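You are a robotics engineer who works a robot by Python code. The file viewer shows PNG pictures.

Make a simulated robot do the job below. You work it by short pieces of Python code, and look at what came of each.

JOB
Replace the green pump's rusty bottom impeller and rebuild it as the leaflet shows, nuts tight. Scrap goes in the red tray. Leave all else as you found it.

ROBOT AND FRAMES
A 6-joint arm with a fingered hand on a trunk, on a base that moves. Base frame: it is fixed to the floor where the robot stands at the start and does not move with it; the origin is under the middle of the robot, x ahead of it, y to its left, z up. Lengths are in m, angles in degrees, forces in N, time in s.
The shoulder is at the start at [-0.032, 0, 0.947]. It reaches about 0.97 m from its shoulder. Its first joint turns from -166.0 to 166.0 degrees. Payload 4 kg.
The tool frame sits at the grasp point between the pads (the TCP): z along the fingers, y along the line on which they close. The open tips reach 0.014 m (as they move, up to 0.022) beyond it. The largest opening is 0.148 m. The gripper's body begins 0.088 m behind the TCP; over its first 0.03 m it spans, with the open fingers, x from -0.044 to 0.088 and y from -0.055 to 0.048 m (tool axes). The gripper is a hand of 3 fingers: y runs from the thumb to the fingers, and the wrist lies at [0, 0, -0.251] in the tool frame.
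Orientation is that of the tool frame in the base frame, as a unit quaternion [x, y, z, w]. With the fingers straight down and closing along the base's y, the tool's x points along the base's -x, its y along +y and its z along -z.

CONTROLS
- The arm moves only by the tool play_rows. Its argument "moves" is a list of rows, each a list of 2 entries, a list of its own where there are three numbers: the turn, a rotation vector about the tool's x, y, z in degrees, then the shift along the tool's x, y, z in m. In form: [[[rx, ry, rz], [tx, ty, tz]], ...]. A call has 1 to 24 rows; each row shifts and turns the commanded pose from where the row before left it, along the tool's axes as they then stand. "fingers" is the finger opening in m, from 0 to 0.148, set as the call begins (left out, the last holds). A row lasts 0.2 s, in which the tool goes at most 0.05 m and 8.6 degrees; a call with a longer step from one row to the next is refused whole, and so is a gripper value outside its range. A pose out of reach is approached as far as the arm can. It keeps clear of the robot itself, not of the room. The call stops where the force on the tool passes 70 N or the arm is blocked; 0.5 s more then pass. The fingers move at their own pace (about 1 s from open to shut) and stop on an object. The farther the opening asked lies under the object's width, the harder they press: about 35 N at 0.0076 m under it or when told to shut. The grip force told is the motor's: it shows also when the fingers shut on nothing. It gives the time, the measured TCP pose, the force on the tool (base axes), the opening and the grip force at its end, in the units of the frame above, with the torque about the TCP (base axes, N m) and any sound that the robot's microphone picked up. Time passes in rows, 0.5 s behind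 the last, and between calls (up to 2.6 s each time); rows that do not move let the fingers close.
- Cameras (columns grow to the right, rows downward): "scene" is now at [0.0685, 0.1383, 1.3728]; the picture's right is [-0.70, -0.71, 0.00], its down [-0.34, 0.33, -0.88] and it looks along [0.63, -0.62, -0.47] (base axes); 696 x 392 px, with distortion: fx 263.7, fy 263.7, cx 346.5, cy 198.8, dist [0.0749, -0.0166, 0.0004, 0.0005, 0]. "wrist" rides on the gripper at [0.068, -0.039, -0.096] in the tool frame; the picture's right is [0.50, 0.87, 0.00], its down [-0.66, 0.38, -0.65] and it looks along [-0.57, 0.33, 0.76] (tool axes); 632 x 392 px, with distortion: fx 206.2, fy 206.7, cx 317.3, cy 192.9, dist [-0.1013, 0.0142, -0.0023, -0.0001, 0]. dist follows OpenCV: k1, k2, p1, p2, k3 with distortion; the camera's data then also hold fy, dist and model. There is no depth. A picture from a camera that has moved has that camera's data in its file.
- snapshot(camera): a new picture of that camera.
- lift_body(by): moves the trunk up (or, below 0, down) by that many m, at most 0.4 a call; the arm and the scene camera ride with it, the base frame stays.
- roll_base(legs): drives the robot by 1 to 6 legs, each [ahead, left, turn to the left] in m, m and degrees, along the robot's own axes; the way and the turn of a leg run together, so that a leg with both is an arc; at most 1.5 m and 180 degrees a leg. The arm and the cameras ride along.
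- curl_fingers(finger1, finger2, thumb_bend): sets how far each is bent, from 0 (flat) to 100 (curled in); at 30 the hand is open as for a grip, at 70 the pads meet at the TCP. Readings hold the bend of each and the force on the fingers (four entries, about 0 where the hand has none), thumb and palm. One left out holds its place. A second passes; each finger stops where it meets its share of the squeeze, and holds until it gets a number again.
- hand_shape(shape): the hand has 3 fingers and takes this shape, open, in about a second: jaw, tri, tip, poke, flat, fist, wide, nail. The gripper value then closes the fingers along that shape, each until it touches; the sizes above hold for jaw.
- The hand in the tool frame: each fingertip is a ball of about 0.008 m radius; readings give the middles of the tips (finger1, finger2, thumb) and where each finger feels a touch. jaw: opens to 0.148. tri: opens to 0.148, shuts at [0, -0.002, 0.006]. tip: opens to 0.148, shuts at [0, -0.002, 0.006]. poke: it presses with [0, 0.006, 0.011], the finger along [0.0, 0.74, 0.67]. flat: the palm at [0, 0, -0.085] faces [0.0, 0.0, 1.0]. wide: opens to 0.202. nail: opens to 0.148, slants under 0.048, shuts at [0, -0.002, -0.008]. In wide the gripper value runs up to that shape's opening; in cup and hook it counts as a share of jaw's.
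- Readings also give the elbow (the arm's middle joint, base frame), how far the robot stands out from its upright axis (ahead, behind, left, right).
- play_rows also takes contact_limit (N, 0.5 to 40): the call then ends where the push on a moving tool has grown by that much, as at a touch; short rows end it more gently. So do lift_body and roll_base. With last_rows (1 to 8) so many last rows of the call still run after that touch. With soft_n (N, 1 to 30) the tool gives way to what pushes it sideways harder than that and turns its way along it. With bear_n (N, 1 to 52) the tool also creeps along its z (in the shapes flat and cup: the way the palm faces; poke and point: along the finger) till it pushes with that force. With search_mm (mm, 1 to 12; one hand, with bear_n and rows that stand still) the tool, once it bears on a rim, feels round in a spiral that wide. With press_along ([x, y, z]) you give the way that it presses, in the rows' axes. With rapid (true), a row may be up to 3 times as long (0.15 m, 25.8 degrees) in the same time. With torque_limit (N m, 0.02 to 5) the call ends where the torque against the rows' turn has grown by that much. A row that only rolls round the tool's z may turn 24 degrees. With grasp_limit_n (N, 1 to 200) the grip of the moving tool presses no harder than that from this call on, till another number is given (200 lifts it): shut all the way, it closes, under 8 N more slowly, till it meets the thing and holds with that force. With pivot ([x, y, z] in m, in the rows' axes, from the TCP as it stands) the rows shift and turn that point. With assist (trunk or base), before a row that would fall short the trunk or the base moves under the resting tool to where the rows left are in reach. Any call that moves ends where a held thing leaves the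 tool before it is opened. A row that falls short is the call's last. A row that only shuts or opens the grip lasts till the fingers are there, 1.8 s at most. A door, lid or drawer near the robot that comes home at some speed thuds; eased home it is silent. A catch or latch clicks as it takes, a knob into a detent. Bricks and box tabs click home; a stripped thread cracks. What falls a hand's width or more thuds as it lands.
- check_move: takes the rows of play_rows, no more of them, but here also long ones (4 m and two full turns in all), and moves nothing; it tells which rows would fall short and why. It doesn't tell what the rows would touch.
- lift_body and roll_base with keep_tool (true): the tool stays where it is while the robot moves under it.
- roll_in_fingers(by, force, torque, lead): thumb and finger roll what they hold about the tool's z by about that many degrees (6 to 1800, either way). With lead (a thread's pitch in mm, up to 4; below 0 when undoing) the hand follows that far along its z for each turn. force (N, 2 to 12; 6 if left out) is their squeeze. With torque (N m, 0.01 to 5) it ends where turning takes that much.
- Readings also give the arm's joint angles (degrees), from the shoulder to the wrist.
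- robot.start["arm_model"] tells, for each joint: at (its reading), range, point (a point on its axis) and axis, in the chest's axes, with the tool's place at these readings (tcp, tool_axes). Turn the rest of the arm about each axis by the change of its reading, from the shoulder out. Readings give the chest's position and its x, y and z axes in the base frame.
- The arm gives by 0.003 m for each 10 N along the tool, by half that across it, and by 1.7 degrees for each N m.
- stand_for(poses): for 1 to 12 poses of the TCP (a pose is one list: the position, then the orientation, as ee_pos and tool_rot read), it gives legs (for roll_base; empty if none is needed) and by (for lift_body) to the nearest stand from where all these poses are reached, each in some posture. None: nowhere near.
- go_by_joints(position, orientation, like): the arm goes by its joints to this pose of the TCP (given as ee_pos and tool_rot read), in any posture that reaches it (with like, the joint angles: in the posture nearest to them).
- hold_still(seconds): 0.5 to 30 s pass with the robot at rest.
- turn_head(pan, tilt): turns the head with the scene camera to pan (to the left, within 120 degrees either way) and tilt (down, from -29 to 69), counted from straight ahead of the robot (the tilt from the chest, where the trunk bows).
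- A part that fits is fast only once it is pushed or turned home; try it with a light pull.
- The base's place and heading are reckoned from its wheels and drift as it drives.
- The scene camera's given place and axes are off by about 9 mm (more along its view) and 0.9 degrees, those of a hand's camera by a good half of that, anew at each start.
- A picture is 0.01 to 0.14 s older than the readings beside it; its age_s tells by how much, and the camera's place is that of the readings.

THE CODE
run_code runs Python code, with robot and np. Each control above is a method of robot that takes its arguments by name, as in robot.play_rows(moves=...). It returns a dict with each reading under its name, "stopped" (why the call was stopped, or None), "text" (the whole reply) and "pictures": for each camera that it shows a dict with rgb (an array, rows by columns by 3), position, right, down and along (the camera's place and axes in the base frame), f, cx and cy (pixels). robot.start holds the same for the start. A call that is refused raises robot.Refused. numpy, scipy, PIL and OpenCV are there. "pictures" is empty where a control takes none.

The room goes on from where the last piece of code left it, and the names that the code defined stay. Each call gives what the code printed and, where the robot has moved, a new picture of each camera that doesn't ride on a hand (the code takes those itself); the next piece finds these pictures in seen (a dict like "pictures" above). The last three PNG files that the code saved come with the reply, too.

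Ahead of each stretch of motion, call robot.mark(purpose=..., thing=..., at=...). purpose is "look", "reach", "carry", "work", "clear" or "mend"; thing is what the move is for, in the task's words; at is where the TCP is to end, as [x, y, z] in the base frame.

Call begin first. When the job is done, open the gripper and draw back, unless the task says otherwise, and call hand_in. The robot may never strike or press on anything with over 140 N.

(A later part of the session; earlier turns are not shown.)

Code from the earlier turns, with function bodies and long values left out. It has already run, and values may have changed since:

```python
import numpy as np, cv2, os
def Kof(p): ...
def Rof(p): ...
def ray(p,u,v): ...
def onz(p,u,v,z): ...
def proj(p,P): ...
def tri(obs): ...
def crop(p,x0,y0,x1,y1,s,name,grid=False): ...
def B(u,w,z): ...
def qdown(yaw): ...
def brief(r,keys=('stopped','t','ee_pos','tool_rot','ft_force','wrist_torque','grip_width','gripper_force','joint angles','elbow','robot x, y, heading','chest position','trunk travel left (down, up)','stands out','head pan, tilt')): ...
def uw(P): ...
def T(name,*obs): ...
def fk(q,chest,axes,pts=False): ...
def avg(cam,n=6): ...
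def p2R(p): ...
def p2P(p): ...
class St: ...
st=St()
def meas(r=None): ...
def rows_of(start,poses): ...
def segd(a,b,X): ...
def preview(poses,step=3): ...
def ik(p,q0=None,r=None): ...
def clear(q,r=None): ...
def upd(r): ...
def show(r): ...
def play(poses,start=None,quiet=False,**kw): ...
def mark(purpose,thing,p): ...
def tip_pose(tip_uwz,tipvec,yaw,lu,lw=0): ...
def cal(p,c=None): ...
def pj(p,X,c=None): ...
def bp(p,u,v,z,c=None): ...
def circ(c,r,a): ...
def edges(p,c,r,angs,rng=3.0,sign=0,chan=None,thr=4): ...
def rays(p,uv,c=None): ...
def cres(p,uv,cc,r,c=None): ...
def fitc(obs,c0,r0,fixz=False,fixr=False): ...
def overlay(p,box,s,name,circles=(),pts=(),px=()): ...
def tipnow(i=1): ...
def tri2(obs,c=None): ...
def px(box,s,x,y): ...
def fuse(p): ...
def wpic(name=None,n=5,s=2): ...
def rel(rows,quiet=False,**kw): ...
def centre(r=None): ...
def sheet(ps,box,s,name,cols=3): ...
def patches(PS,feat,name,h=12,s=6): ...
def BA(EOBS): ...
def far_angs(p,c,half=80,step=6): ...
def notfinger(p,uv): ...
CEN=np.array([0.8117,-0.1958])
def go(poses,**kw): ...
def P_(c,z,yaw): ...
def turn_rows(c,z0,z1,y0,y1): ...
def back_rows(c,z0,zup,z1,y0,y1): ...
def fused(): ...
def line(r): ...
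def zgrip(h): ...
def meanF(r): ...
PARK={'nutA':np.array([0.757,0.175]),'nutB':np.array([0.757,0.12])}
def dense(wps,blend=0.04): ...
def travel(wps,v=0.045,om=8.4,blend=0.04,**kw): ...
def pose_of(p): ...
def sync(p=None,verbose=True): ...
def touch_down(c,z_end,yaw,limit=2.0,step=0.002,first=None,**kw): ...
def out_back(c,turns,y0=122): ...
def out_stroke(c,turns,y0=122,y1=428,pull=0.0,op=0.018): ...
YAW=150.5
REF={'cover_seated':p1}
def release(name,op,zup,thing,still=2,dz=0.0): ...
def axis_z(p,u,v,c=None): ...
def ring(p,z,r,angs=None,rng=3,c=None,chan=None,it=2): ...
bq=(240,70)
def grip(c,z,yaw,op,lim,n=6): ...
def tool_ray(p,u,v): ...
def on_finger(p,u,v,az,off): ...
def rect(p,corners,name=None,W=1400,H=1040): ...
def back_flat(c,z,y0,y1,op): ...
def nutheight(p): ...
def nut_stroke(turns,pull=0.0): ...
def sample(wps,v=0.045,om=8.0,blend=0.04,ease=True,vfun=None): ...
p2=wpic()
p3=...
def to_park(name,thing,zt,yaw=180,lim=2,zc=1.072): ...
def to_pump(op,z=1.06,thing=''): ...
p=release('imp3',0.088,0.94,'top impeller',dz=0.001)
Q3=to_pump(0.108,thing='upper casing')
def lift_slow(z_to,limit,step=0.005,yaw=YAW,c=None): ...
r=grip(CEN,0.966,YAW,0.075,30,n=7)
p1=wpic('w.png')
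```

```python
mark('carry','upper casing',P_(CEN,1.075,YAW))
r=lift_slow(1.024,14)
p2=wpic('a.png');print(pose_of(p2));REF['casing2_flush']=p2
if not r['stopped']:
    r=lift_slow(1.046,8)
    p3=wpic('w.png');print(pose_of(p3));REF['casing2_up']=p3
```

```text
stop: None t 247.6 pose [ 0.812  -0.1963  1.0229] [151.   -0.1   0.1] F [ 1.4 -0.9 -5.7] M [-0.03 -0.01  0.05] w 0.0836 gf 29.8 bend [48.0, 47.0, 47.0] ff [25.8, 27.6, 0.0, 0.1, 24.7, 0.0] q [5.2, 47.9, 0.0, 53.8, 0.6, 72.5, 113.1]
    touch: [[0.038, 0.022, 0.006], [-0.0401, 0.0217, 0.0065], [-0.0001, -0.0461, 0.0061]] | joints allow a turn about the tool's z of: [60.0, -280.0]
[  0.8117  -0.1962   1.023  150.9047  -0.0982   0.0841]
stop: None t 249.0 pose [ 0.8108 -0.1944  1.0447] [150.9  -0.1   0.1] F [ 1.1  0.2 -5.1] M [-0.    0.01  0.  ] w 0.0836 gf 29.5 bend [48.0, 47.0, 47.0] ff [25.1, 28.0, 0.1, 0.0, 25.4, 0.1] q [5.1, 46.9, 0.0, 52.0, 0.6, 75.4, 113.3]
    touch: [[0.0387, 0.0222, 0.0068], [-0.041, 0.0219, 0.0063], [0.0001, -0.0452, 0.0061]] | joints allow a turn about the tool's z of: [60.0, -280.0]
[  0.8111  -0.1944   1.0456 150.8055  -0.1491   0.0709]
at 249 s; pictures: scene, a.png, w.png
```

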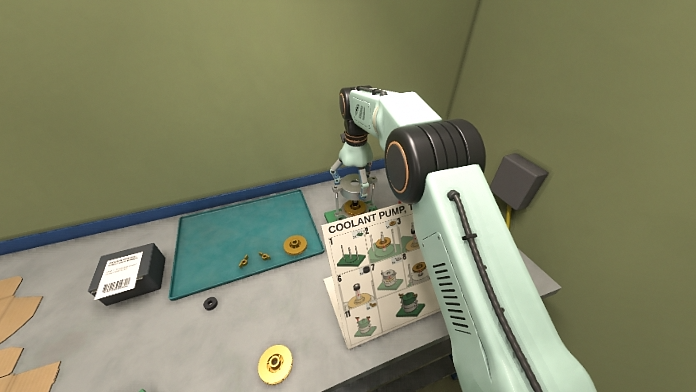

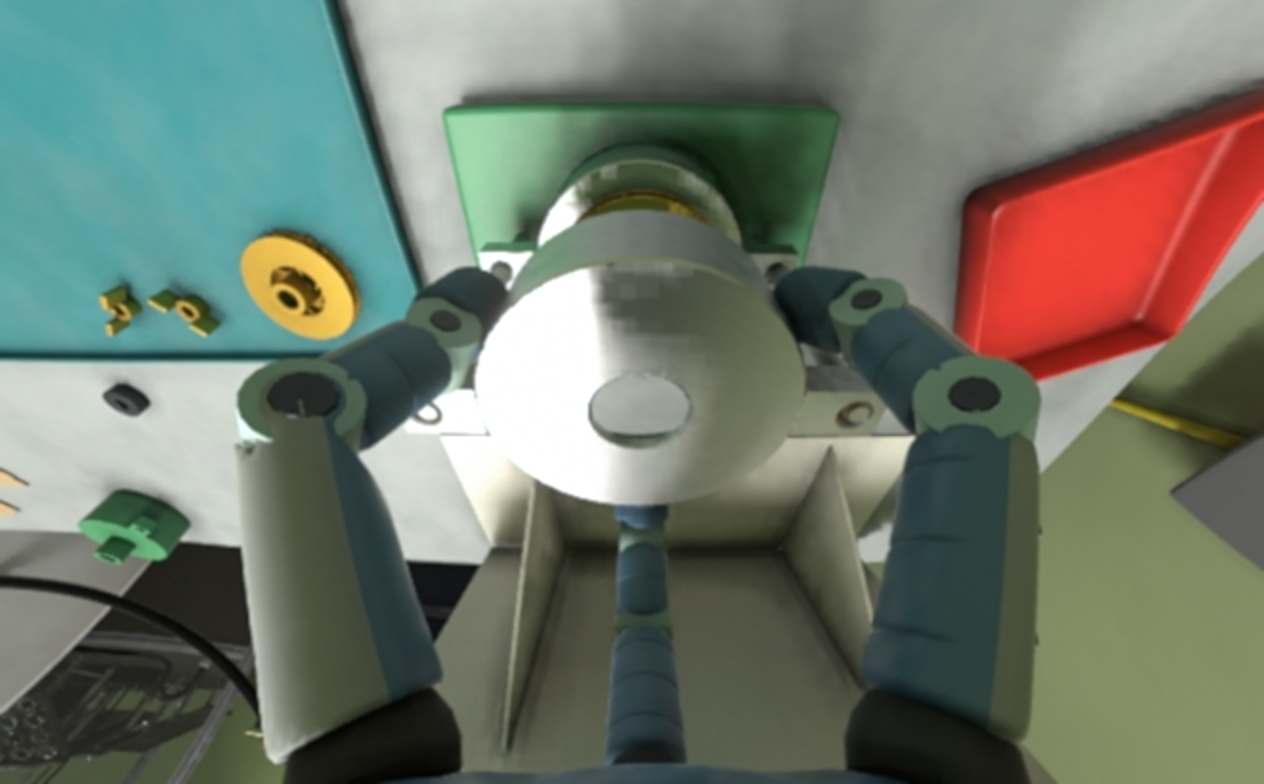

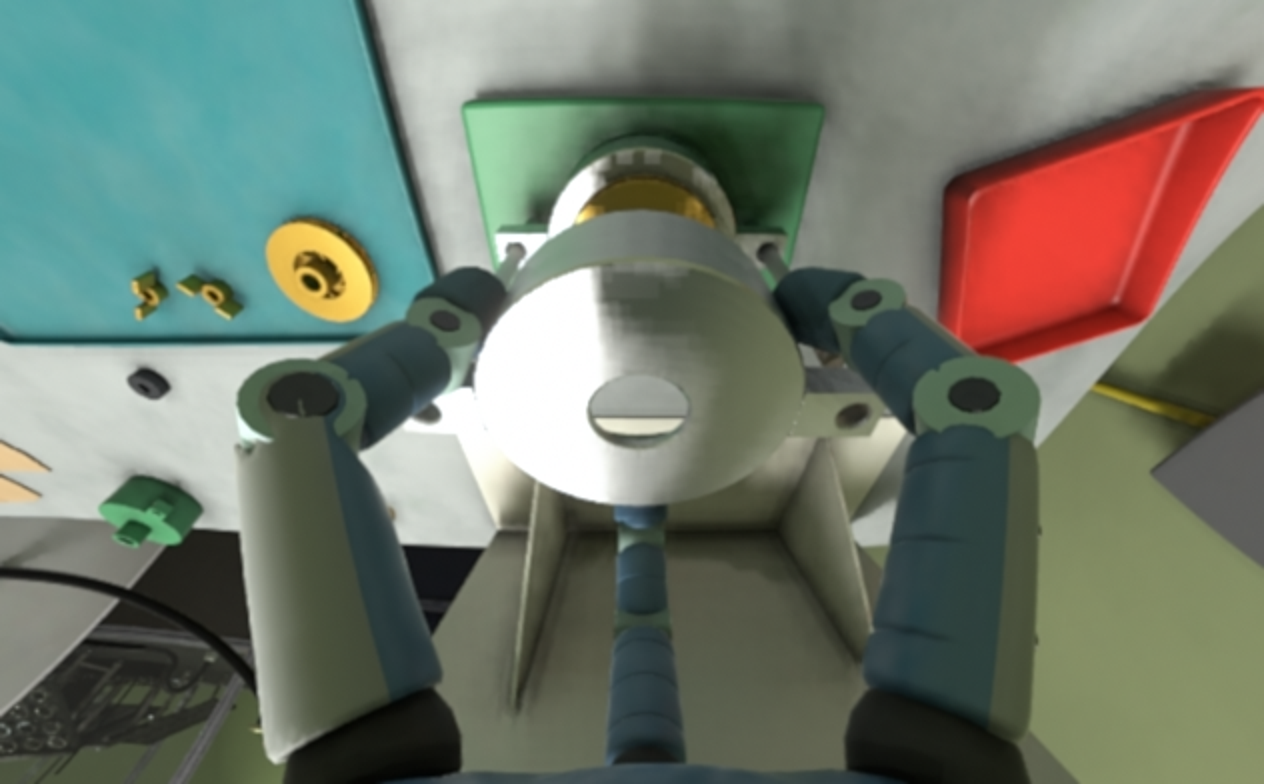

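```python
sync(p3)
r=to_park('casing2','upper casing',0.903,lim=4.5,zc=1.08)
assert r['stopped']
p=release('casing2',0.108,0.955,'upper casing');crop(p,100,60,540,300,3,'a.png')
Q4=to_pump(0.04,thing='upper sleeve');crop(Q4,0,0,632,392,2,'w.png');crop(Q4,240,70,410,220,7,'b.png')
```

```text
sync [-0.6  1.4 -0.4] [ 0.31 -0.15  0.07]
None 253.5 [0.4723 0.2644 0.9189] 180.1 F [ 0.5 -0.9 -4.1] Mz 0.0 w 0.0833 ff [26.2, 27.4, 24.8] []
sync [ 2.4 -1.1 -2.3] [0.08 0.1  0.17]
stopped in row 8: the force on the tool changed by as much as was asked; the commanded pose now lies on the row's line, as far along as the tool got 255.5 [0.4698 0.2667 0.9039] 180.0 F [-0.1  0.4 -3.7] Mz 0.0 w 0.0834 ff [26.6, 26.3, 25.6] []
None 256.9 [0.4691 0.2656 0.9548] 180.1 F [-0.3 -0.3 -0.8] Mz 0.0 w 0.1093 ff [0.1, 0.0, 0.0] []
sync [-0.9 -1.1  0. ] [ 0.06 -0.09 -0.31]
None 260.9 [ 0.81   -0.1967  1.0609] 150.5 F [0.5 0.4 0.6] Mz 0.0 w 0.0398 ff [0.1, 0.0, 0.0] []
sync [-1.6 -0.9  0.7] [-0.1   0.29 -0.05]
at 261 s; pictures: scene, a.png, w.png, b.png
```

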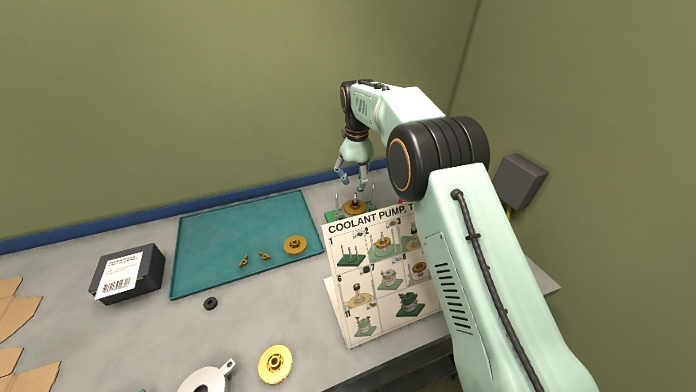

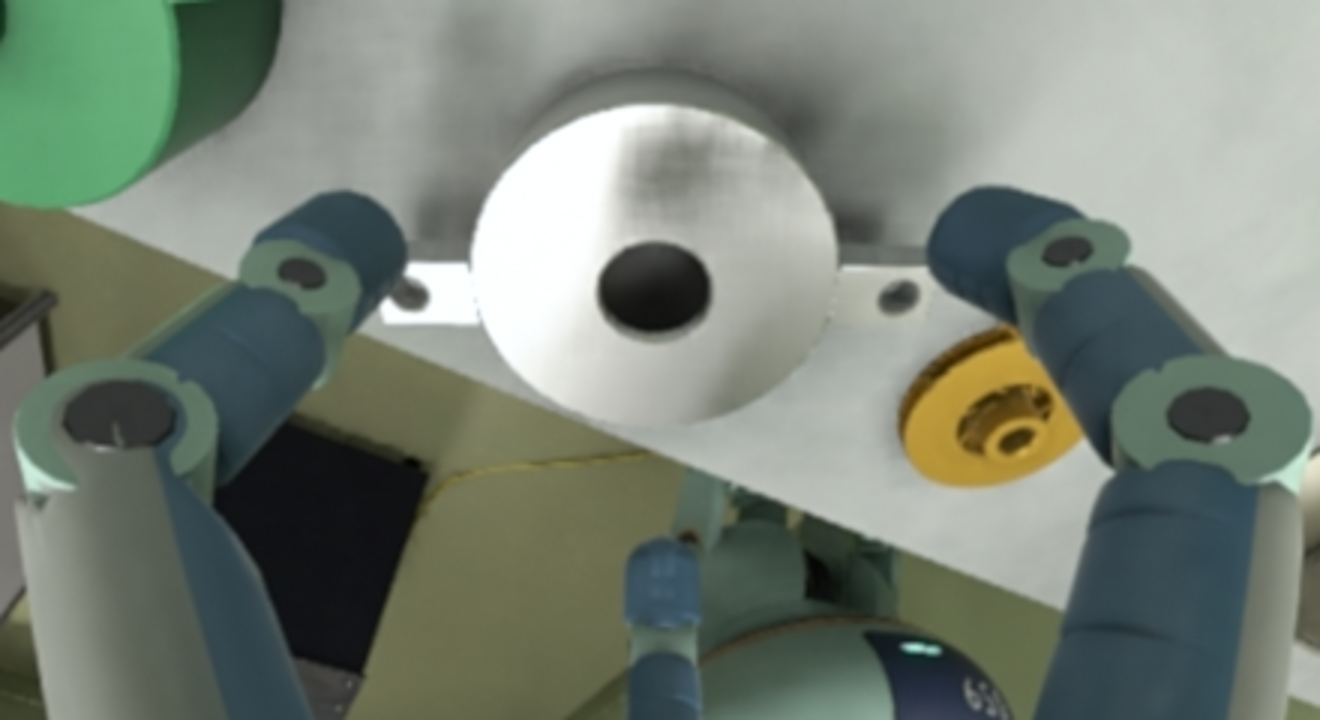

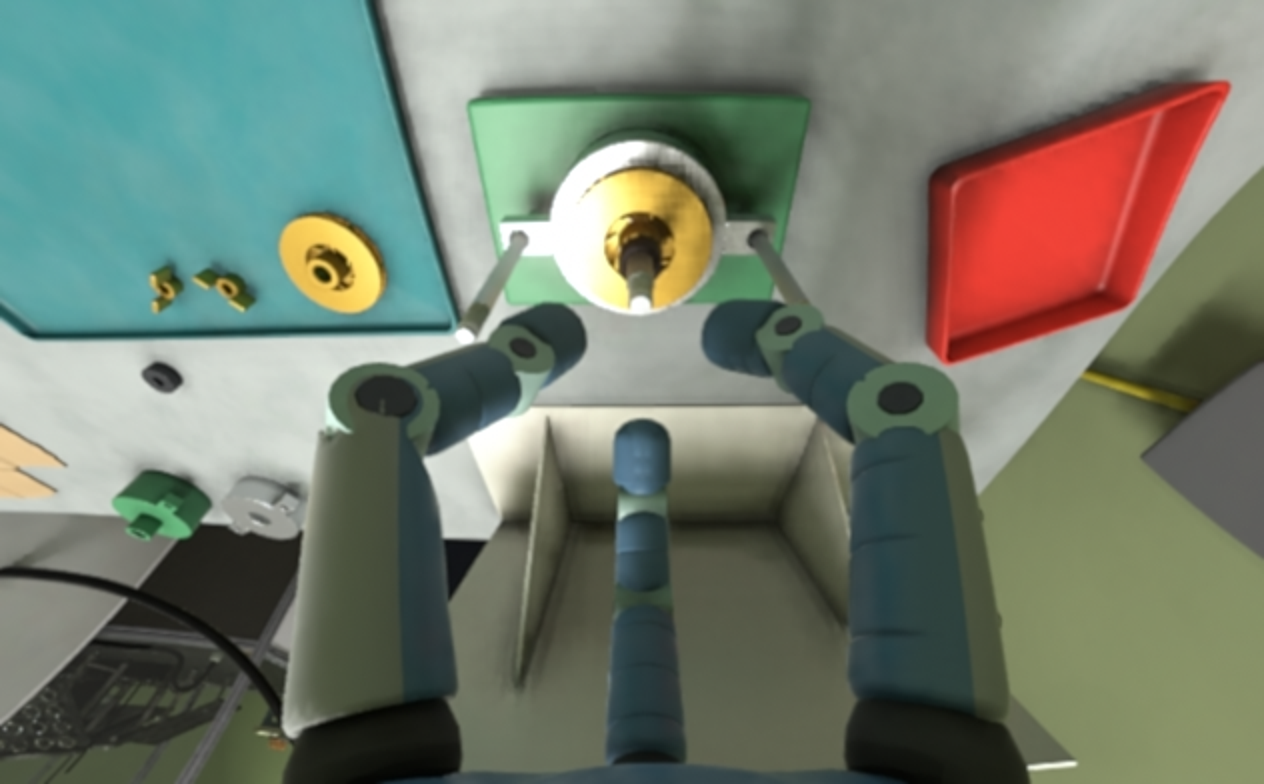

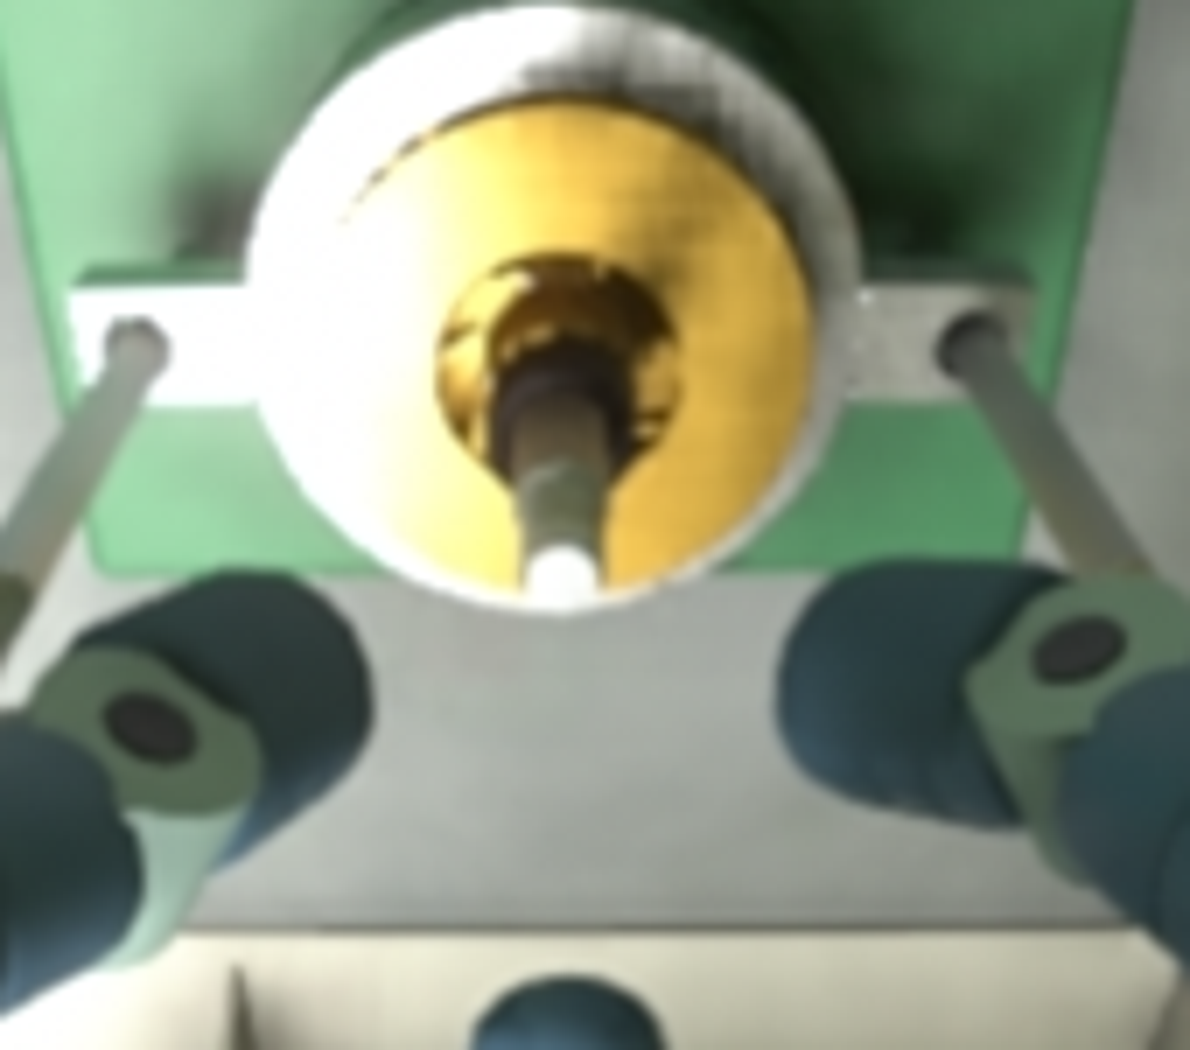

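```python
print('tip',axis_z(Q4,*px(bq,7,562,579)),'eye',axis_z(Q4,*px(bq,7,558,371)))
t=ring(Q4,0.943,0.0453,np.r_[-70:71:6,110:160:6,200:250:6]);print('casing1',t[0],t[1],t[3])
t=ring(Q3,0.975,0.0453,np.r_[-70:71:6,110:250:6]);print('casing2',t[0],t[1],t[3])
mark('reach','upper sleeve',P_(CEN,0.978,YAW))
r=travel([P_(CEN,1.04,YAW),P_(CEN,0.980,YAW)],v=0.025,blend=0.01)
p0=sync(wpic(n=8));crop(p0,255,130,395,270,8,'a.png')
```

```text
tip [ 0.8117 -0.1959  1.012 ] eye [ 0.8117 -0.1959  0.9523]
casing1 [ 0.8117 -0.1951  0.9411] 0.04572112444463913 0.17506339281582808
casing2 [ 0.8117 -0.1958  0.9751] 0.045291560752337486 0.15739088390191378
stop: None t 262.3 pose [ 0.812  -0.1936  0.9794] [150.4  -0.2   0.1] F [-0.  -0.4  0.2] M [-0.01  0.01  0.01] w 0.0398 gf 0.1 bend [59.0, 59.0, 59.0] ff [0.0, 0.0, 0.0, 0.0, 0.0, 0.0] q [5.0, 50.5, 0.0, 56.0, 0.6, 68.0, 113.7]
    joints allow a turn about the tool's z of: [50.0, -280.0]
sync [0.2 1.9 0.6] [-0.14 -0.29  0.11]
at 262 s; pictures: scene, a.png
```

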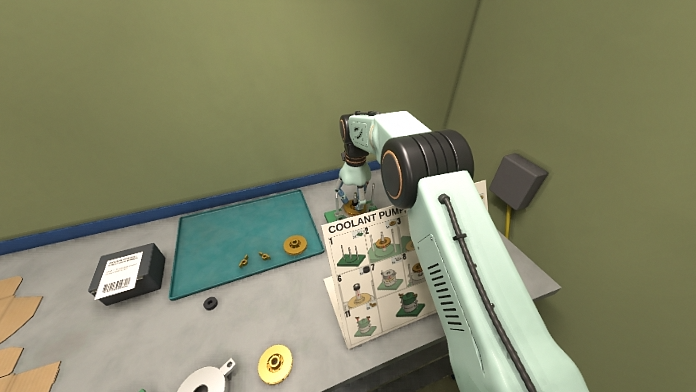

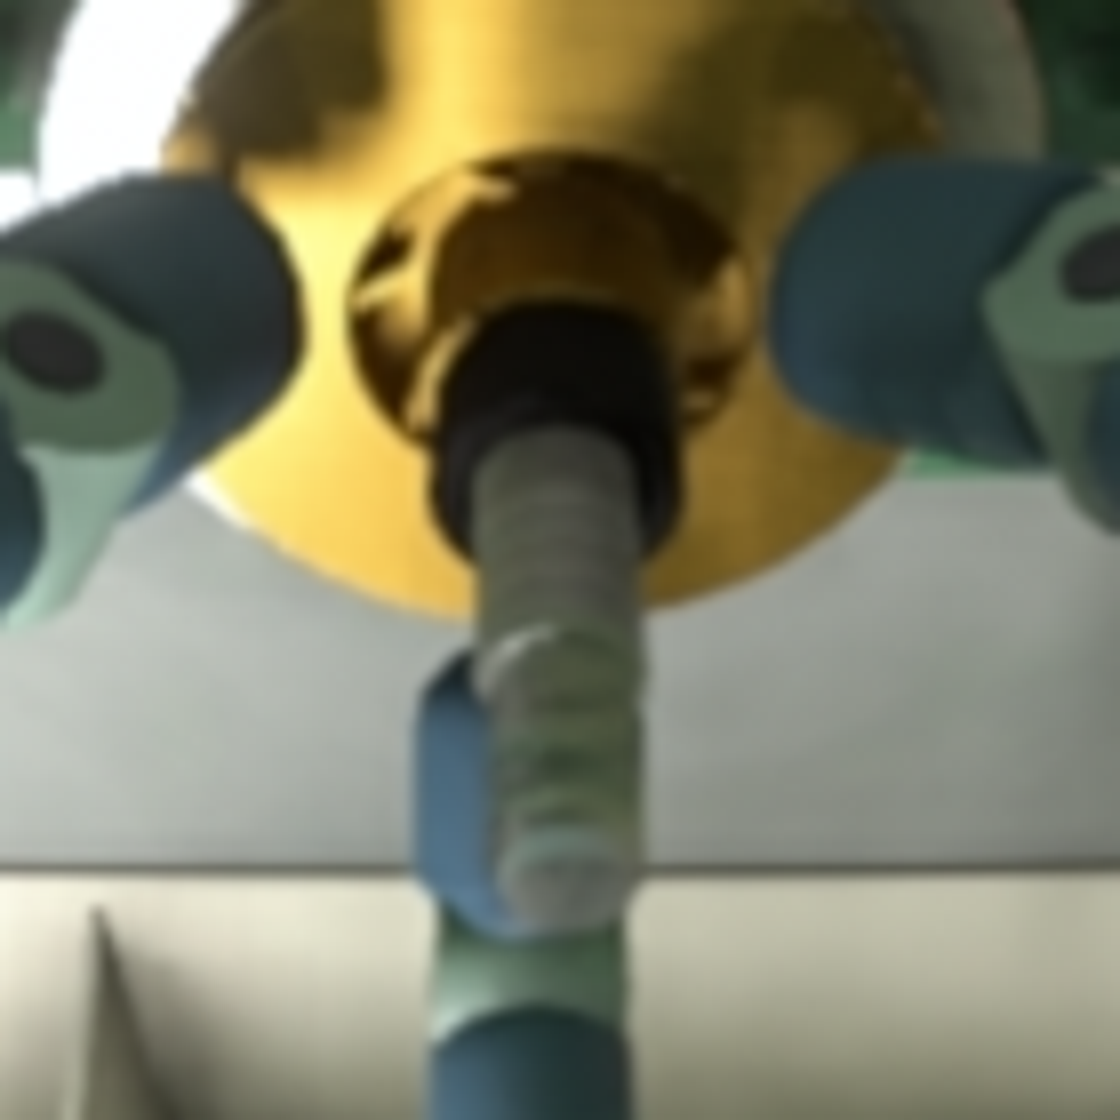

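```python
bb=(255,130)
print('top',axis_z(p0,*px(bb,8,556,492)),'bottom',axis_z(p0,*px(bb,8,556,301),CEN+[0.0093,0]),'top near edge',axis_z(p0,*px(bb,8,556,395),CEN+[0.0093,0]),'eye',axis_z(p0,*px(bb,8,552,310)),'tip',axis_z(p0,*px(bb,8,567,882)),'step',axis_z(p0,*px(bb,8,560,625),CEN+[0.0055,0]))
print('dia',np.linalg.norm(bp(p0,*px(bb,8,428,490),0.976)-bp(p0,*px(bb,8,686,490),0.976)),'shaft',np.linalg.norm(bp(p0,*px(bb,8,474,520),0.979)-bp(p0,*px(bb,8,639,520),0.979)))
r=grip(CEN,0.9765,YAW,0.010,10,n=7)
p1=wpic();print(pose_of(p1));REF['sl2_seated']=p1
mark('carry','upper sleeve',P_(CEN,1.06,YAW))
r=lift_slow(0.995,5,step=0.004)
p2=wpic();print(pose_of(p2))
sheet([p1,p2],(255,130,395,270),5.5,'a.png')
```

```text
top [ 0.8117 -0.1953  0.976 ] bottom [ 0.821  -0.1953  0.9641] top near edge [ 0.821  -0.195   0.9762] eye [ 0.8117 -0.1955  0.9517] tip [ 0.8117 -0.1952  1.0118] step [ 0.8172 -0.195   0.9956]
dia 0.01952350783000853 shaft 0.01228004628834199
stop: None t 263.8 pose [ 0.8105 -0.1966  0.9753] [150.4   0.2  -0.2] F [-0.4  0.   0.1] M [-0.01 -0.01  0.  ] w 0.0196 gf 7.0 bend [67.0, 66.0, 65.0] ff [4.3, 4.5, 0.1, 0.1, 5.7, 0.0] q [5.2, 50.2, 0.0, 57.3, 0.5, 66.4, 113.5]
    mean force: [0.63, 0.71, -0.08] | touch: [[0.008, 0.0046, 0.0054], [-0.0089, 0.0039, 0.0055], [0.0008, -0.0103, 0.0057]] | joints allow a turn about the tool's z of: [60.0, -280.0]
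   tips [[0.0129, 0.0084, 0.0045], [-0.0129, 0.0076, 0.0052], [0.0001, -0.0154, 0.0048]] (array([ 0.0003, -0.0001]), 0.015260813991929535) [ 0.3294  0.8902 -0.08  ]
[  0.8111  -0.1969   0.9762 150.3791   0.1896  -0.1199]
stop: None t 265.2 pose [ 0.8112 -0.1969  0.9929] [150.4   0.2  -0.2] F [-0.3  0.4 -0.3] M [ 0.04 -0.01 -0.02] w 0.0196 gf 7.3 bend [67.0, 66.0, 65.0] ff [4.1, 4.8, 0.1, 0.0, 5.9, 0.1] q [5.3, 49.2, 0.0, 56.2, 0.5, 68.6, 113.6]
    touch: [[0.0081, 0.004, 0.0049], [-0.0096, 0.0038, 0.005], [-0.0001, -0.0108, 0.005]] | joints allow a turn about the tool's z of: [60.0, -280.0]
[  0.8112  -0.1977   0.9941 150.3142   0.1539  -0.134 ]
at 265 s; pictures: scene, a.png
```

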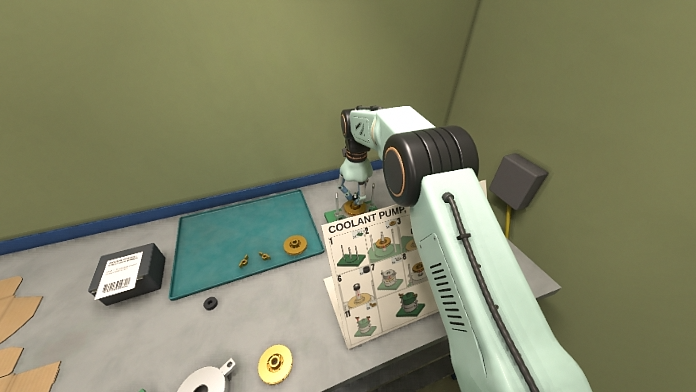

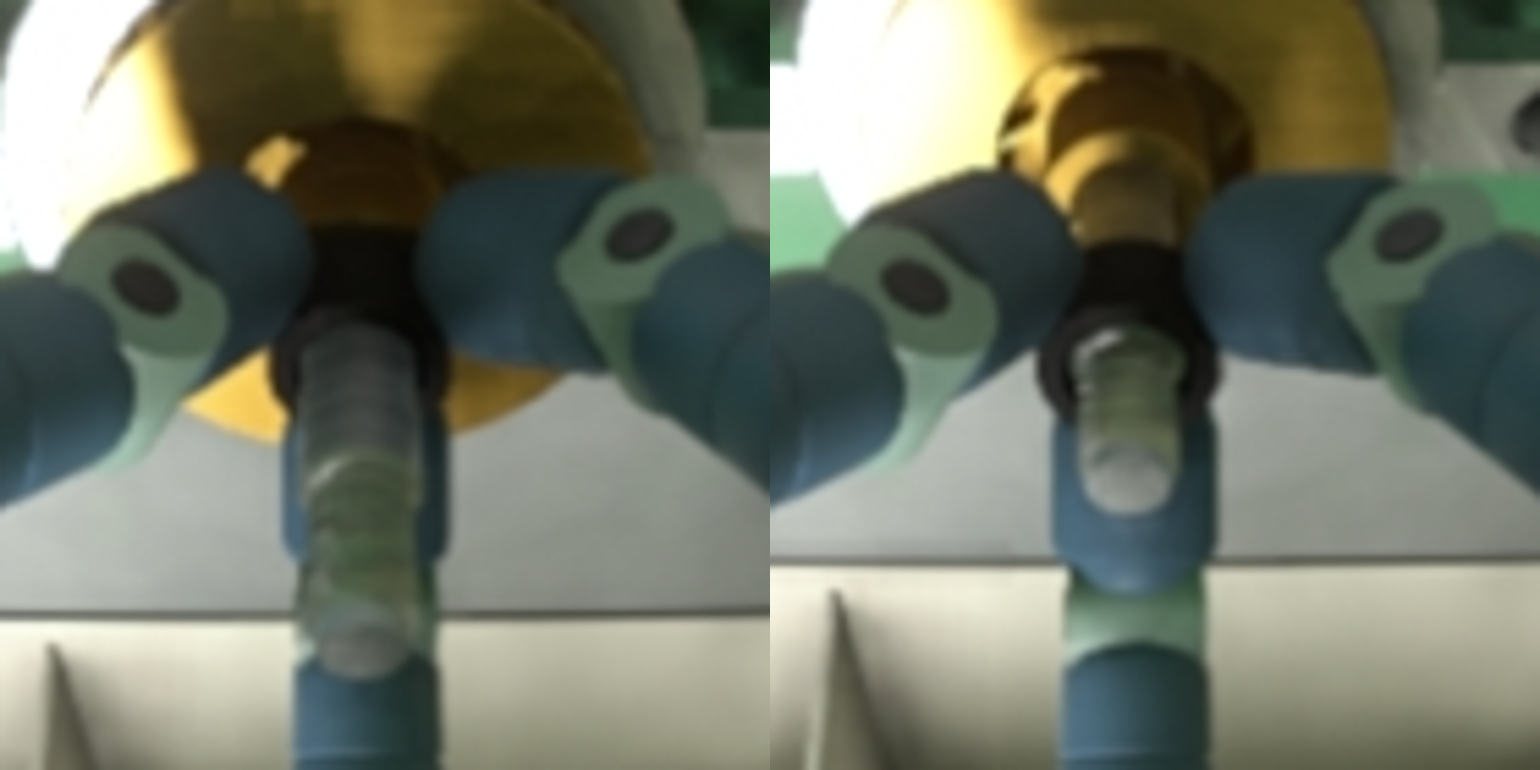

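```python
r=lift_slow(1.032,5);assert not r['stopped']
p3=sync(wpic());REF['sl2_up']=p3
r=to_park('sl2','upper sleeve',0.8955,yaw=180,lim=2)
assert r['stopped']
p=release('sl2',0.038,0.925,'upper sleeve',dz=0.0008,still=3);crop(p,220,80,430,250,5,'a.png')
Q5=to_pump(0.080,z=1.055,thing='middle impeller');crop(Q5,0,0,632,392,2,'w.png')
```

```text
stop: None t 267.3 pose [ 0.8114 -0.1982  1.0301] [150.4   0.2  -0.2] F [0.5 0.2 1.7] M [-0.01 -0.   -0.03] w 0.0197 gf 7.3 bend [67.0, 67.0, 65.0] ff [4.3, 4.5, 0.1, 0.0, 5.9, 0.0] q [5.3, 47.3, 0.0, 53.6, 0.5, 73.0, 113.5]
    touch: [[0.0081, 0.003, 0.0052], [-0.0092, 0.0039, 0.0048], [-0.0001, -0.0099, 0.0054]] | joints allow a turn about the tool's z of: [60.0, -280.0]
sync [-0.2 -2.1 -1. ] [-0.13  0.2  -0.12]
None 270.7 [0.6706 0.1897 0.9119] 180.5 F [0.3 0.2 1.1] Mz 0.02 w 0.0192 ff [4.4, 4.4, 6.1] []
sync [-1.6 -1.  -1.5] [0.44 0.01 0.02]
stopped in row 9: the force on the tool changed by as much as was asked; the commanded pose now lies on the row's line, as far along as the tool got 273.0 [0.6715 0.1903 0.8949] 180.0 F [-0.2 -0.8  0.7] Mz -0.01 w 0.0183 ff [5.4, 5.1, 7.9] []
None 274.3 [0.671  0.1915 0.9246] 180.0 F [-0.2  0.   0.1] Mz 0.01 w 0.04 ff [0.0, 0.1, 0.1] []
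sync [-0.5  1.2 -0.1] [-0.11  0.1   0.13]
None 277.5 [ 0.8125 -0.1973  1.0565] 150.6 F [-0.3  0.1 -0.7] Mz 0.01 w 0.08 ff [0.1, 0.0, 0.1] []
sync [ 0.5 -1.4  1.9] [ 0.08 -0.13 -0.2 ]
at 277 s; pictures: scene, a.png, w.png
```

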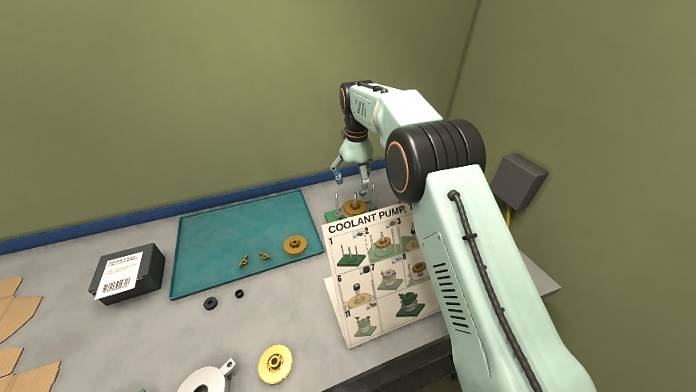

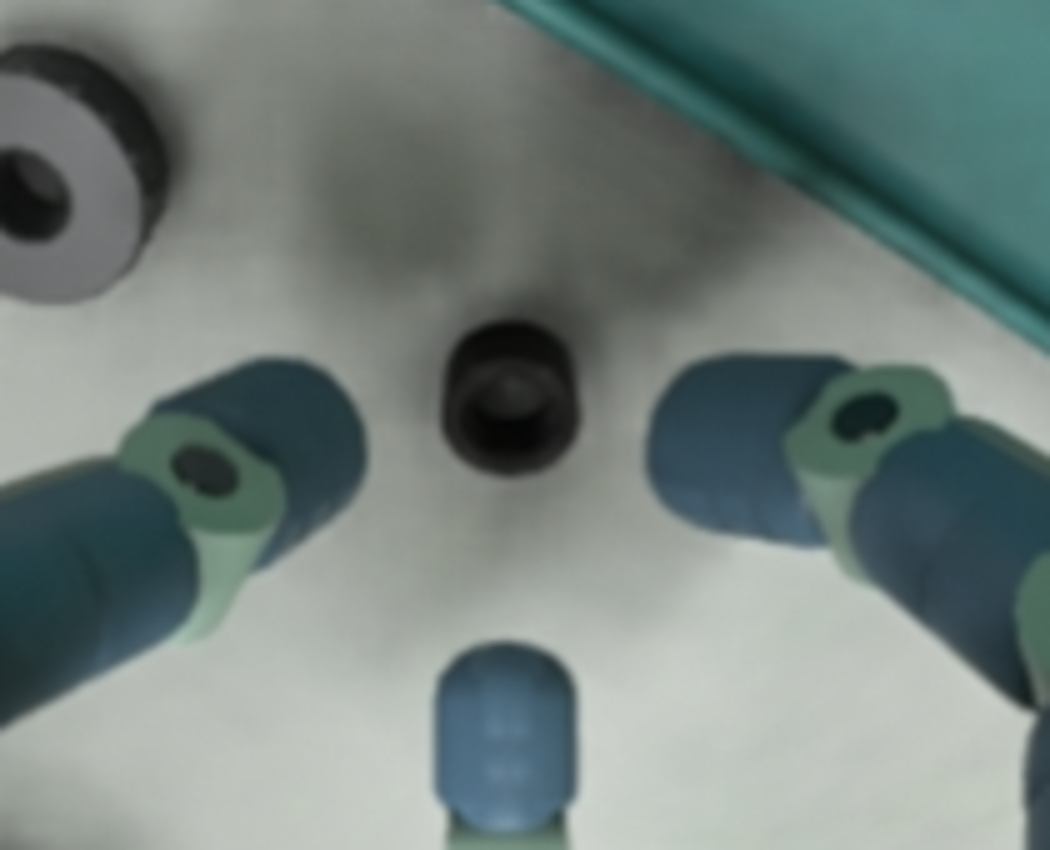

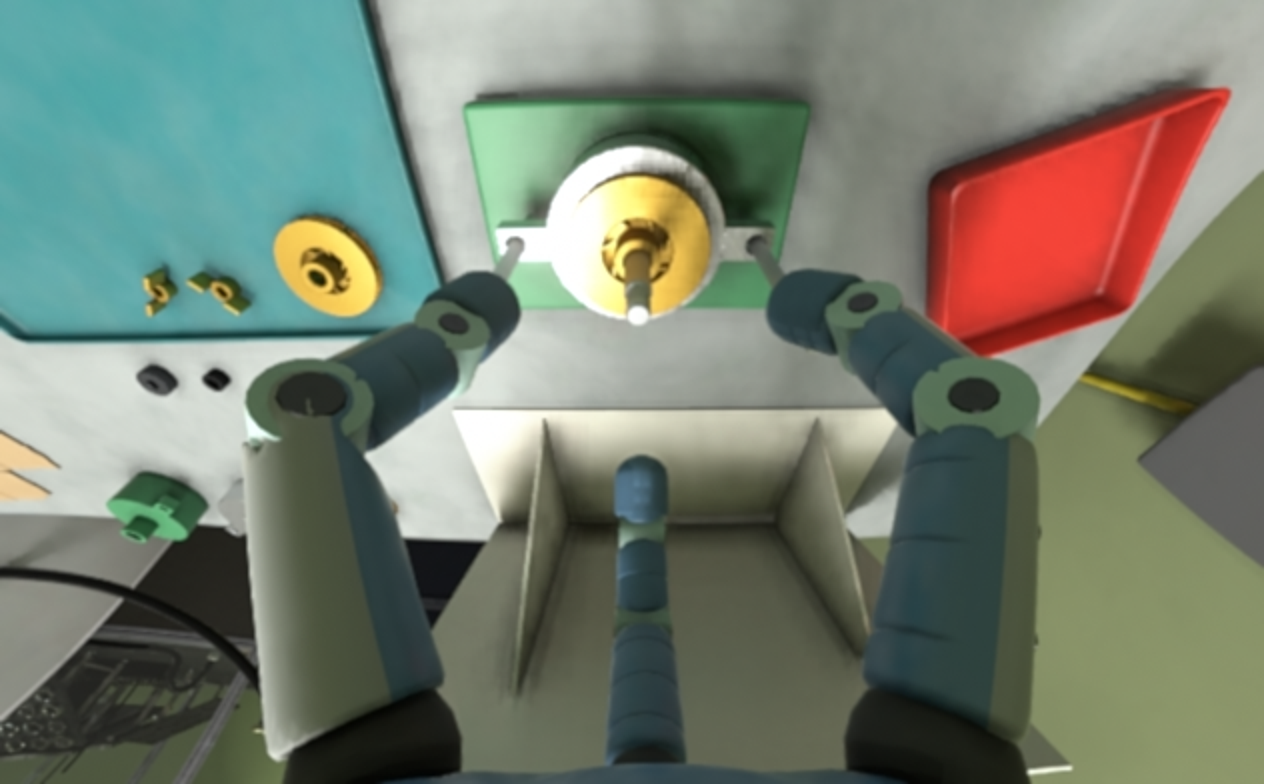

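```python
mark('reach','middle impeller',P_(CEN,0.956,YAW))
r=travel([P_(CEN,1.035,YAW),P_(CEN,0.966,YAW)],v=0.025,blend=0.01,quiet=True);line(r)
p=sync(wpic())
r=touch_down(CEN,0.9555,YAW,limit=2,first=0.962,step=0.002);print(r['fingertips'])
p0=sync(wpic())
r=grip(CEN,0.956,YAW,0.058,15,n=6)
p1=wpic();print(pose_of(p1));REF['imp2_seated']=p1
mark('carry','middle impeller',P_(CEN,1.07,YAW))
r=lift_slow(0.98,9,step=0.004)
p2=wpic();print(pose_of(p2))
sheet([p1,p2],(220,100,430,300),3.8,'a.png')
```

```text
None 278.9 [ 0.8125 -0.1946  0.9653] 150.6 F [ 0.5  0.2 -0.2] Mz 0.02 w 0.08 ff [0.0, 0.1, 0.0] []
sync [ 0.7  1.1 -0.6] [0.06 0.03 0.23]
stop: None t 280.2 pose [ 0.8123 -0.195   0.9552] [150.6  -0.1  -0.2] F [0.  0.4 2.4] M [-0.01  0.01 -0.03] w 0.0801 gf 0.1 bend [49.0, 48.0, 48.0] ff [0.3, 0.8, 0.0, 0.0, 0.5, 0.1] q [5.0, 52.0, 0.0, 57.3, 0.3, 64.9, 113.7]
    touch: [-, [-0.0389, 0.0224, 0.0115], [-0.0001, -0.0442, 0.0117]] | joints allow a turn about the tool's z of: [50.0, -280.0]
[[0.041, 0.0243, 0.0065], [-0.0423, 0.0242, 0.006], [-0.0001, -0.0485, 0.0054]]
sync [0.3 0.7 0. ] [ 0.06 -0.12 -0.23]
stop: None t 281.4 pose [ 0.811  -0.1964  0.9564] [150.1   0.1   0.1] F [-0.5 -0.8  2.8] M [-0.04 -0.01  0.02] w 0.0709 gf 15.5 bend [50.0, 50.0, 51.0] ff [13.2, 13.2, 0.1, 0.0, 12.3, 0.1] q [5.2, 51.8, 0.0, 57.6, 0.7, 64.8, 113.7]
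    mean force: [-0.94, -0.95, 2.88] | touch: [[0.0368, 0.0254, 0.0148], [-0.0401, 0.0222, 0.0147], [-0.0008, -0.0373, 0.0064]] | joints allow a turn about the tool's z of: [50.0, -280.0]
   tips [[0.0391, 0.0221, 0.0064], [-0.0387, 0.0215, 0.0059], [-0.0001, -0.0412, 0.005]] (array([0.0004, 0.0023]), 0.0435112177078721) [-0.5311 -1.2264  2.88  ]
[  0.8111  -0.1966   0.9562 150.1131   0.0311   0.1252]
stop: stopped in row 4: the force on the tool changed by as much as was asked; the commanded pose now lies on the row's line, as far along as the tool got t 282.7 pose [ 0.8102 -0.1973  0.957 ] [150.1   0.2   0.1] F [2.  0.7 0.5] M [-0.01  0.01 -0.04] w 0.0666 gf 15.3 bend [53.0, 53.0, 51.0] ff [12.9, 12.6, 0.0, 0.0, 14.1, 0.0] q [5.3, 51.6, 0.0, 57.7, 0.8, 64.8, 113.7]
    touch: [[0.0295, 0.0167, 0.005], [-0.0313, 0.0169, 0.0038], [-0.0014, -0.0366, 0.0055]] | joints allow a turn about the tool's z of: [50.0, -280.0] | stopped in row 4: the force on the tool changed by as much as was asked; the commanded pose now lies on the row's line, as far along as the tool got
[  0.811   -0.1969   0.9576 150.0357   0.0997   0.142 ]
at 283 s; pictures: scene, a.png
```

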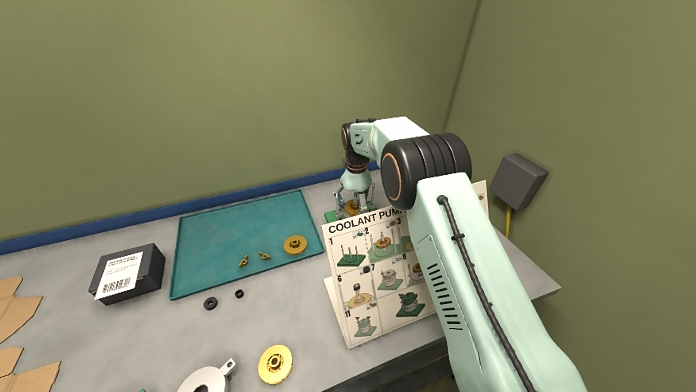

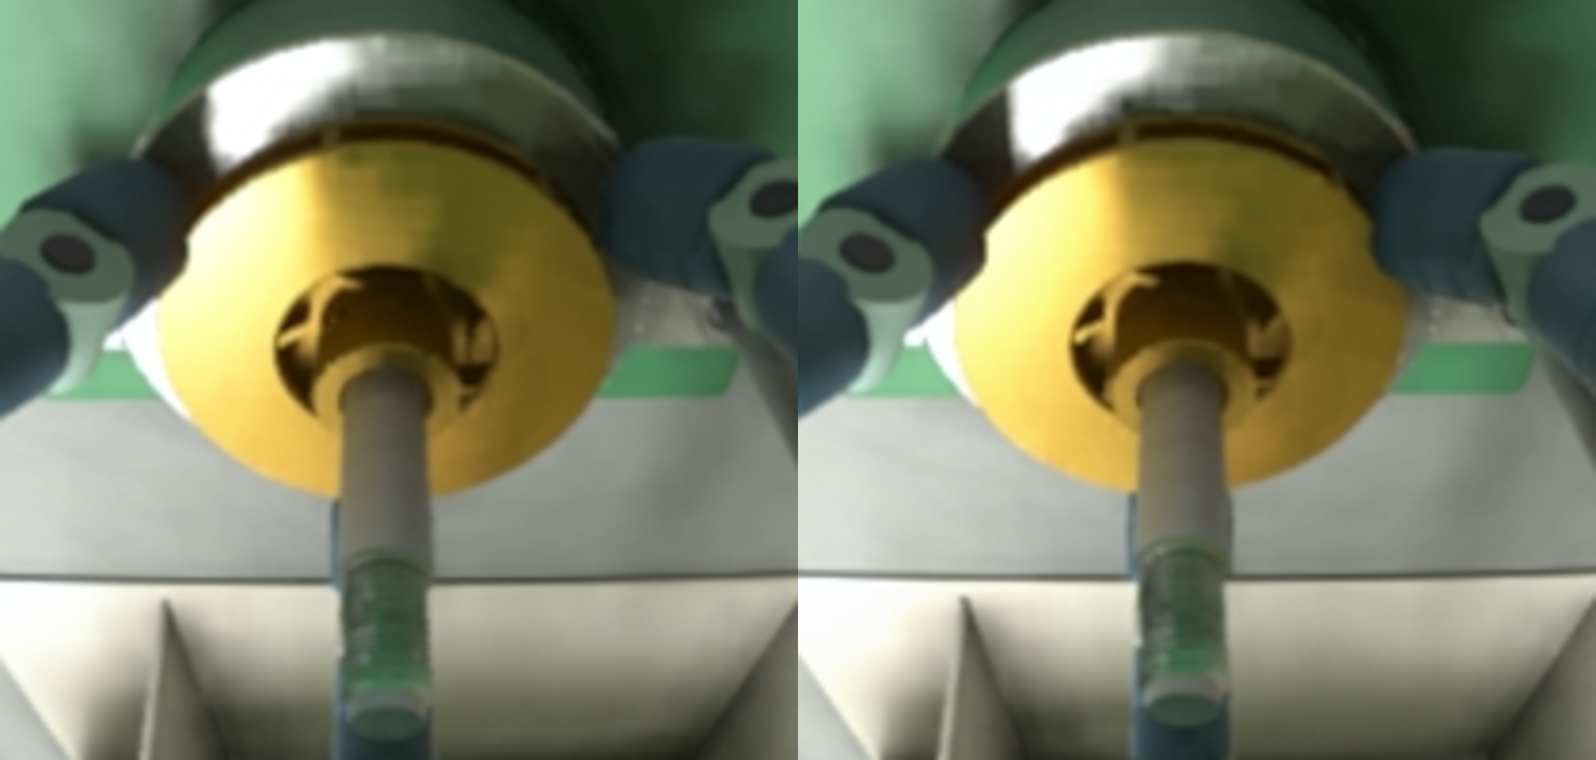

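```python
sync(p2);print(centre())
mark('carry','middle impeller',P_(CEN,1.07,YAW))
r=lift_slow(0.975,9,step=0.003);print(r['fingertips'])
p3=wpic();print(pose_of(p3))
sheet([p2,p3],(220,100,430,300),3.8,'a.png')
```

```text
sync [ -0.7  -1.1 -22.4] [-0.46  0.1   0.14]
(array([-0.0007, -0.0011]), 0.04010916595893126)
stop: None t 284.3 pose [ 0.8124 -0.1959  0.9736] [150.6   0.    0.1] F [-0.3 -2.7 -2. ] M [-0.04 -0.01  0.02] w 0.0657 gf 14.8 bend [53.0, 52.0, 52.0] ff [13.1, 13.7, 0.0, 0.0, 12.4, 0.0] q [5.1, 50.6, 0.0, 56.7, 0.7, 66.9, 113.4]
    touch: [[0.0298, 0.0183, 0.0051], [-0.0305, 0.0182, 0.0059], [-0.0009, -0.0349, 0.0048]] | joints allow a turn about the tool's z of: [60.0, -280.0]
[[0.0352, 0.0203, 0.0047], [-0.0357, 0.0197, 0.0059], [0.001, -0.0406, 0.0053]]
[  0.8121  -0.1956   0.9748 150.5348  -0.0263   0.1656]
at 284 s; pictures: scene, a.png
```

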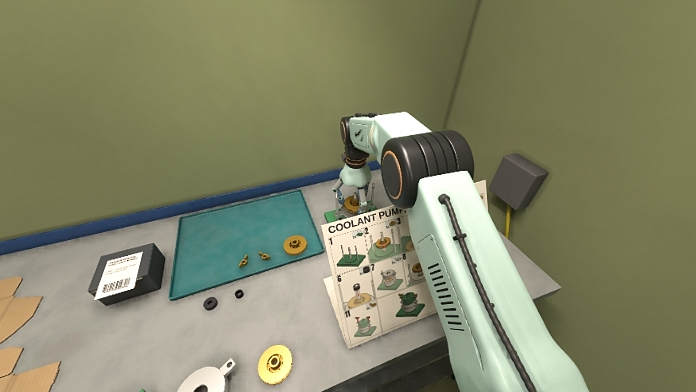

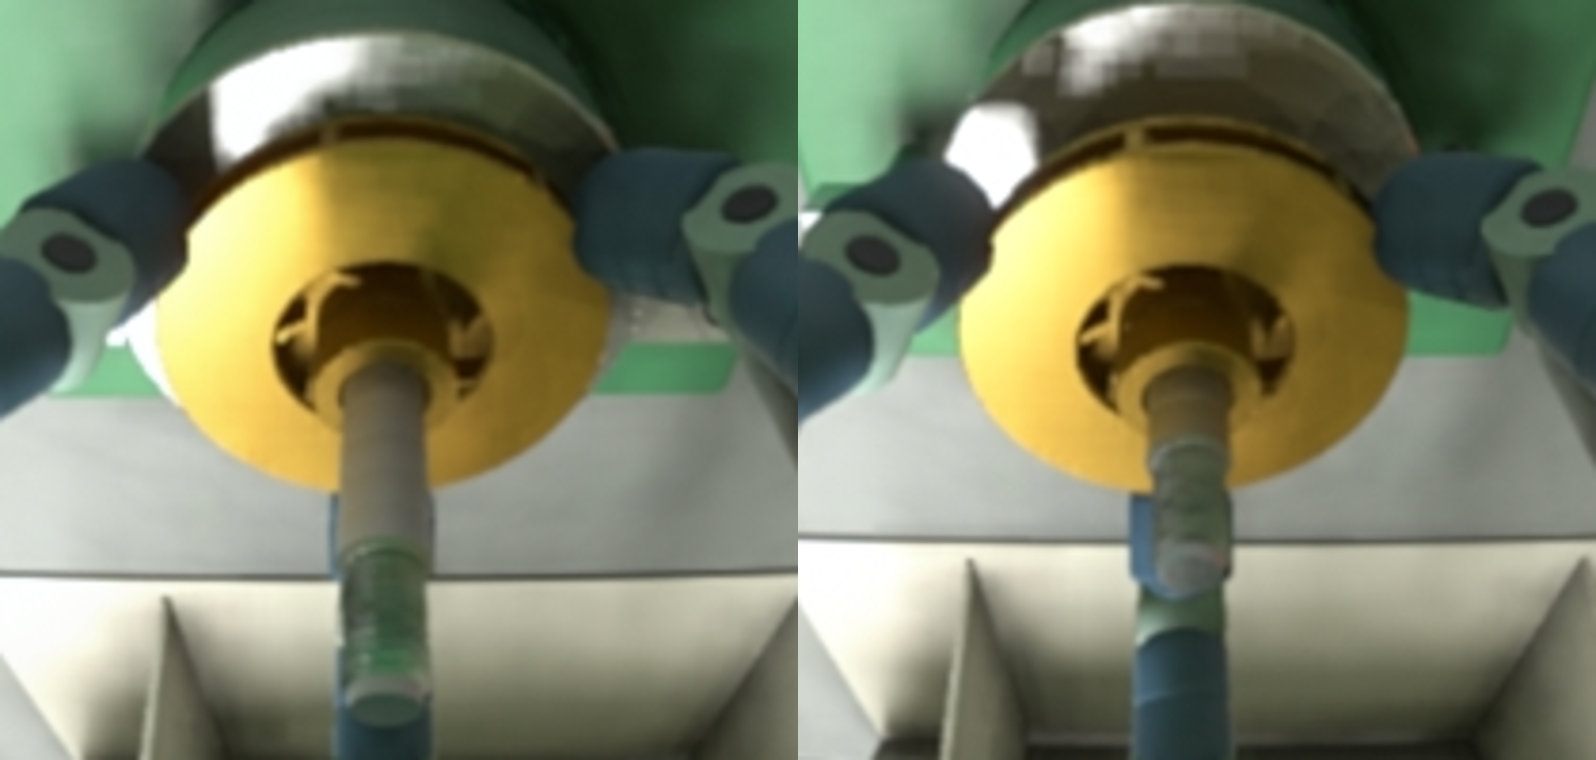

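```python
CEN=np.array([0.8116,-0.1962])
r=lift_slow(1.034,8);assert not r['stopped']
p3=sync(wpic());REF['imp2_up']=p3
r=to_park('imp2','middle impeller',0.896)
assert r['stopped']
p=release('imp2',0.088,0.94,'middle impeller',dz=0.001);crop(p,160,60,480,280,3,'a.png')
Q6=to_pump(0.108,thing='lower casing');crop(Q6,0,0,632,392,2,'w.png')
```

```text
stop: None t 287.2 pose [ 0.8116 -0.1966  1.0343] [150.6   0.1   0.1] F [-0.2 -0.5 -1.5] M [ 0.01 -0.02 -0.02] w 0.0657 gf 14.4 bend [53.0, 52.0, 52.0] ff [11.3, 13.2, 0.0, 0.0, 15.0, 0.0] q [5.2, 47.6, 0.0, 52.5, 0.7, 74.0, 113.4]
    touch: [[0.0291, 0.017, 0.0056], [-0.0323, 0.0168, 0.0064], [-0.0011, -0.0362, 0.0062]] | joints allow a turn about the tool's z of: [60.0, -280.0]
sync [0.1 0.2 0.8] [0.05 0.07 0.15]
None 291.1 [0.5788 0.1852 0.9118] 180.2 F [-0.4 -0.8 -1.6] Mz -0.01 w 0.0657 ff [11.6, 13.1, 14.7] []
sync [-1.4 -0.5 -2.1] [ 0.17 -0.25 -0.16]
stopped in row 9: the force on the tool changed by as much as was asked; the commanded pose now lies on the row's line, as far along as the tool got 293.3 [0.58   0.1844 0.8955] 180.2 F [ 0.1  0.4 -1.2] Mz -0.02 w 0.0657 ff [11.6, 14.1, 14.7] []
None 294.7 [0.5818 0.1839 0.9403] 179.6 F [-0.4  0.2  0.5] Mz 0.02 w 0.0875 ff [0.0, 0.0, 0.0] []
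sync [ 2.  -0.1  0.5] [-0.39 -0.19  0.3 ]
None 298.1 [ 0.8109 -0.1956  1.0603] 150.7 F [0.5 0.1 0.6] Mz -0.03 w 0.1037 ff [0.0, 0.0, 0.0] []
sync [-1.1  0.5  0.6] [0.22 0.21 0.04]
at 298 s; pictures: scene, a.png, w.png
```

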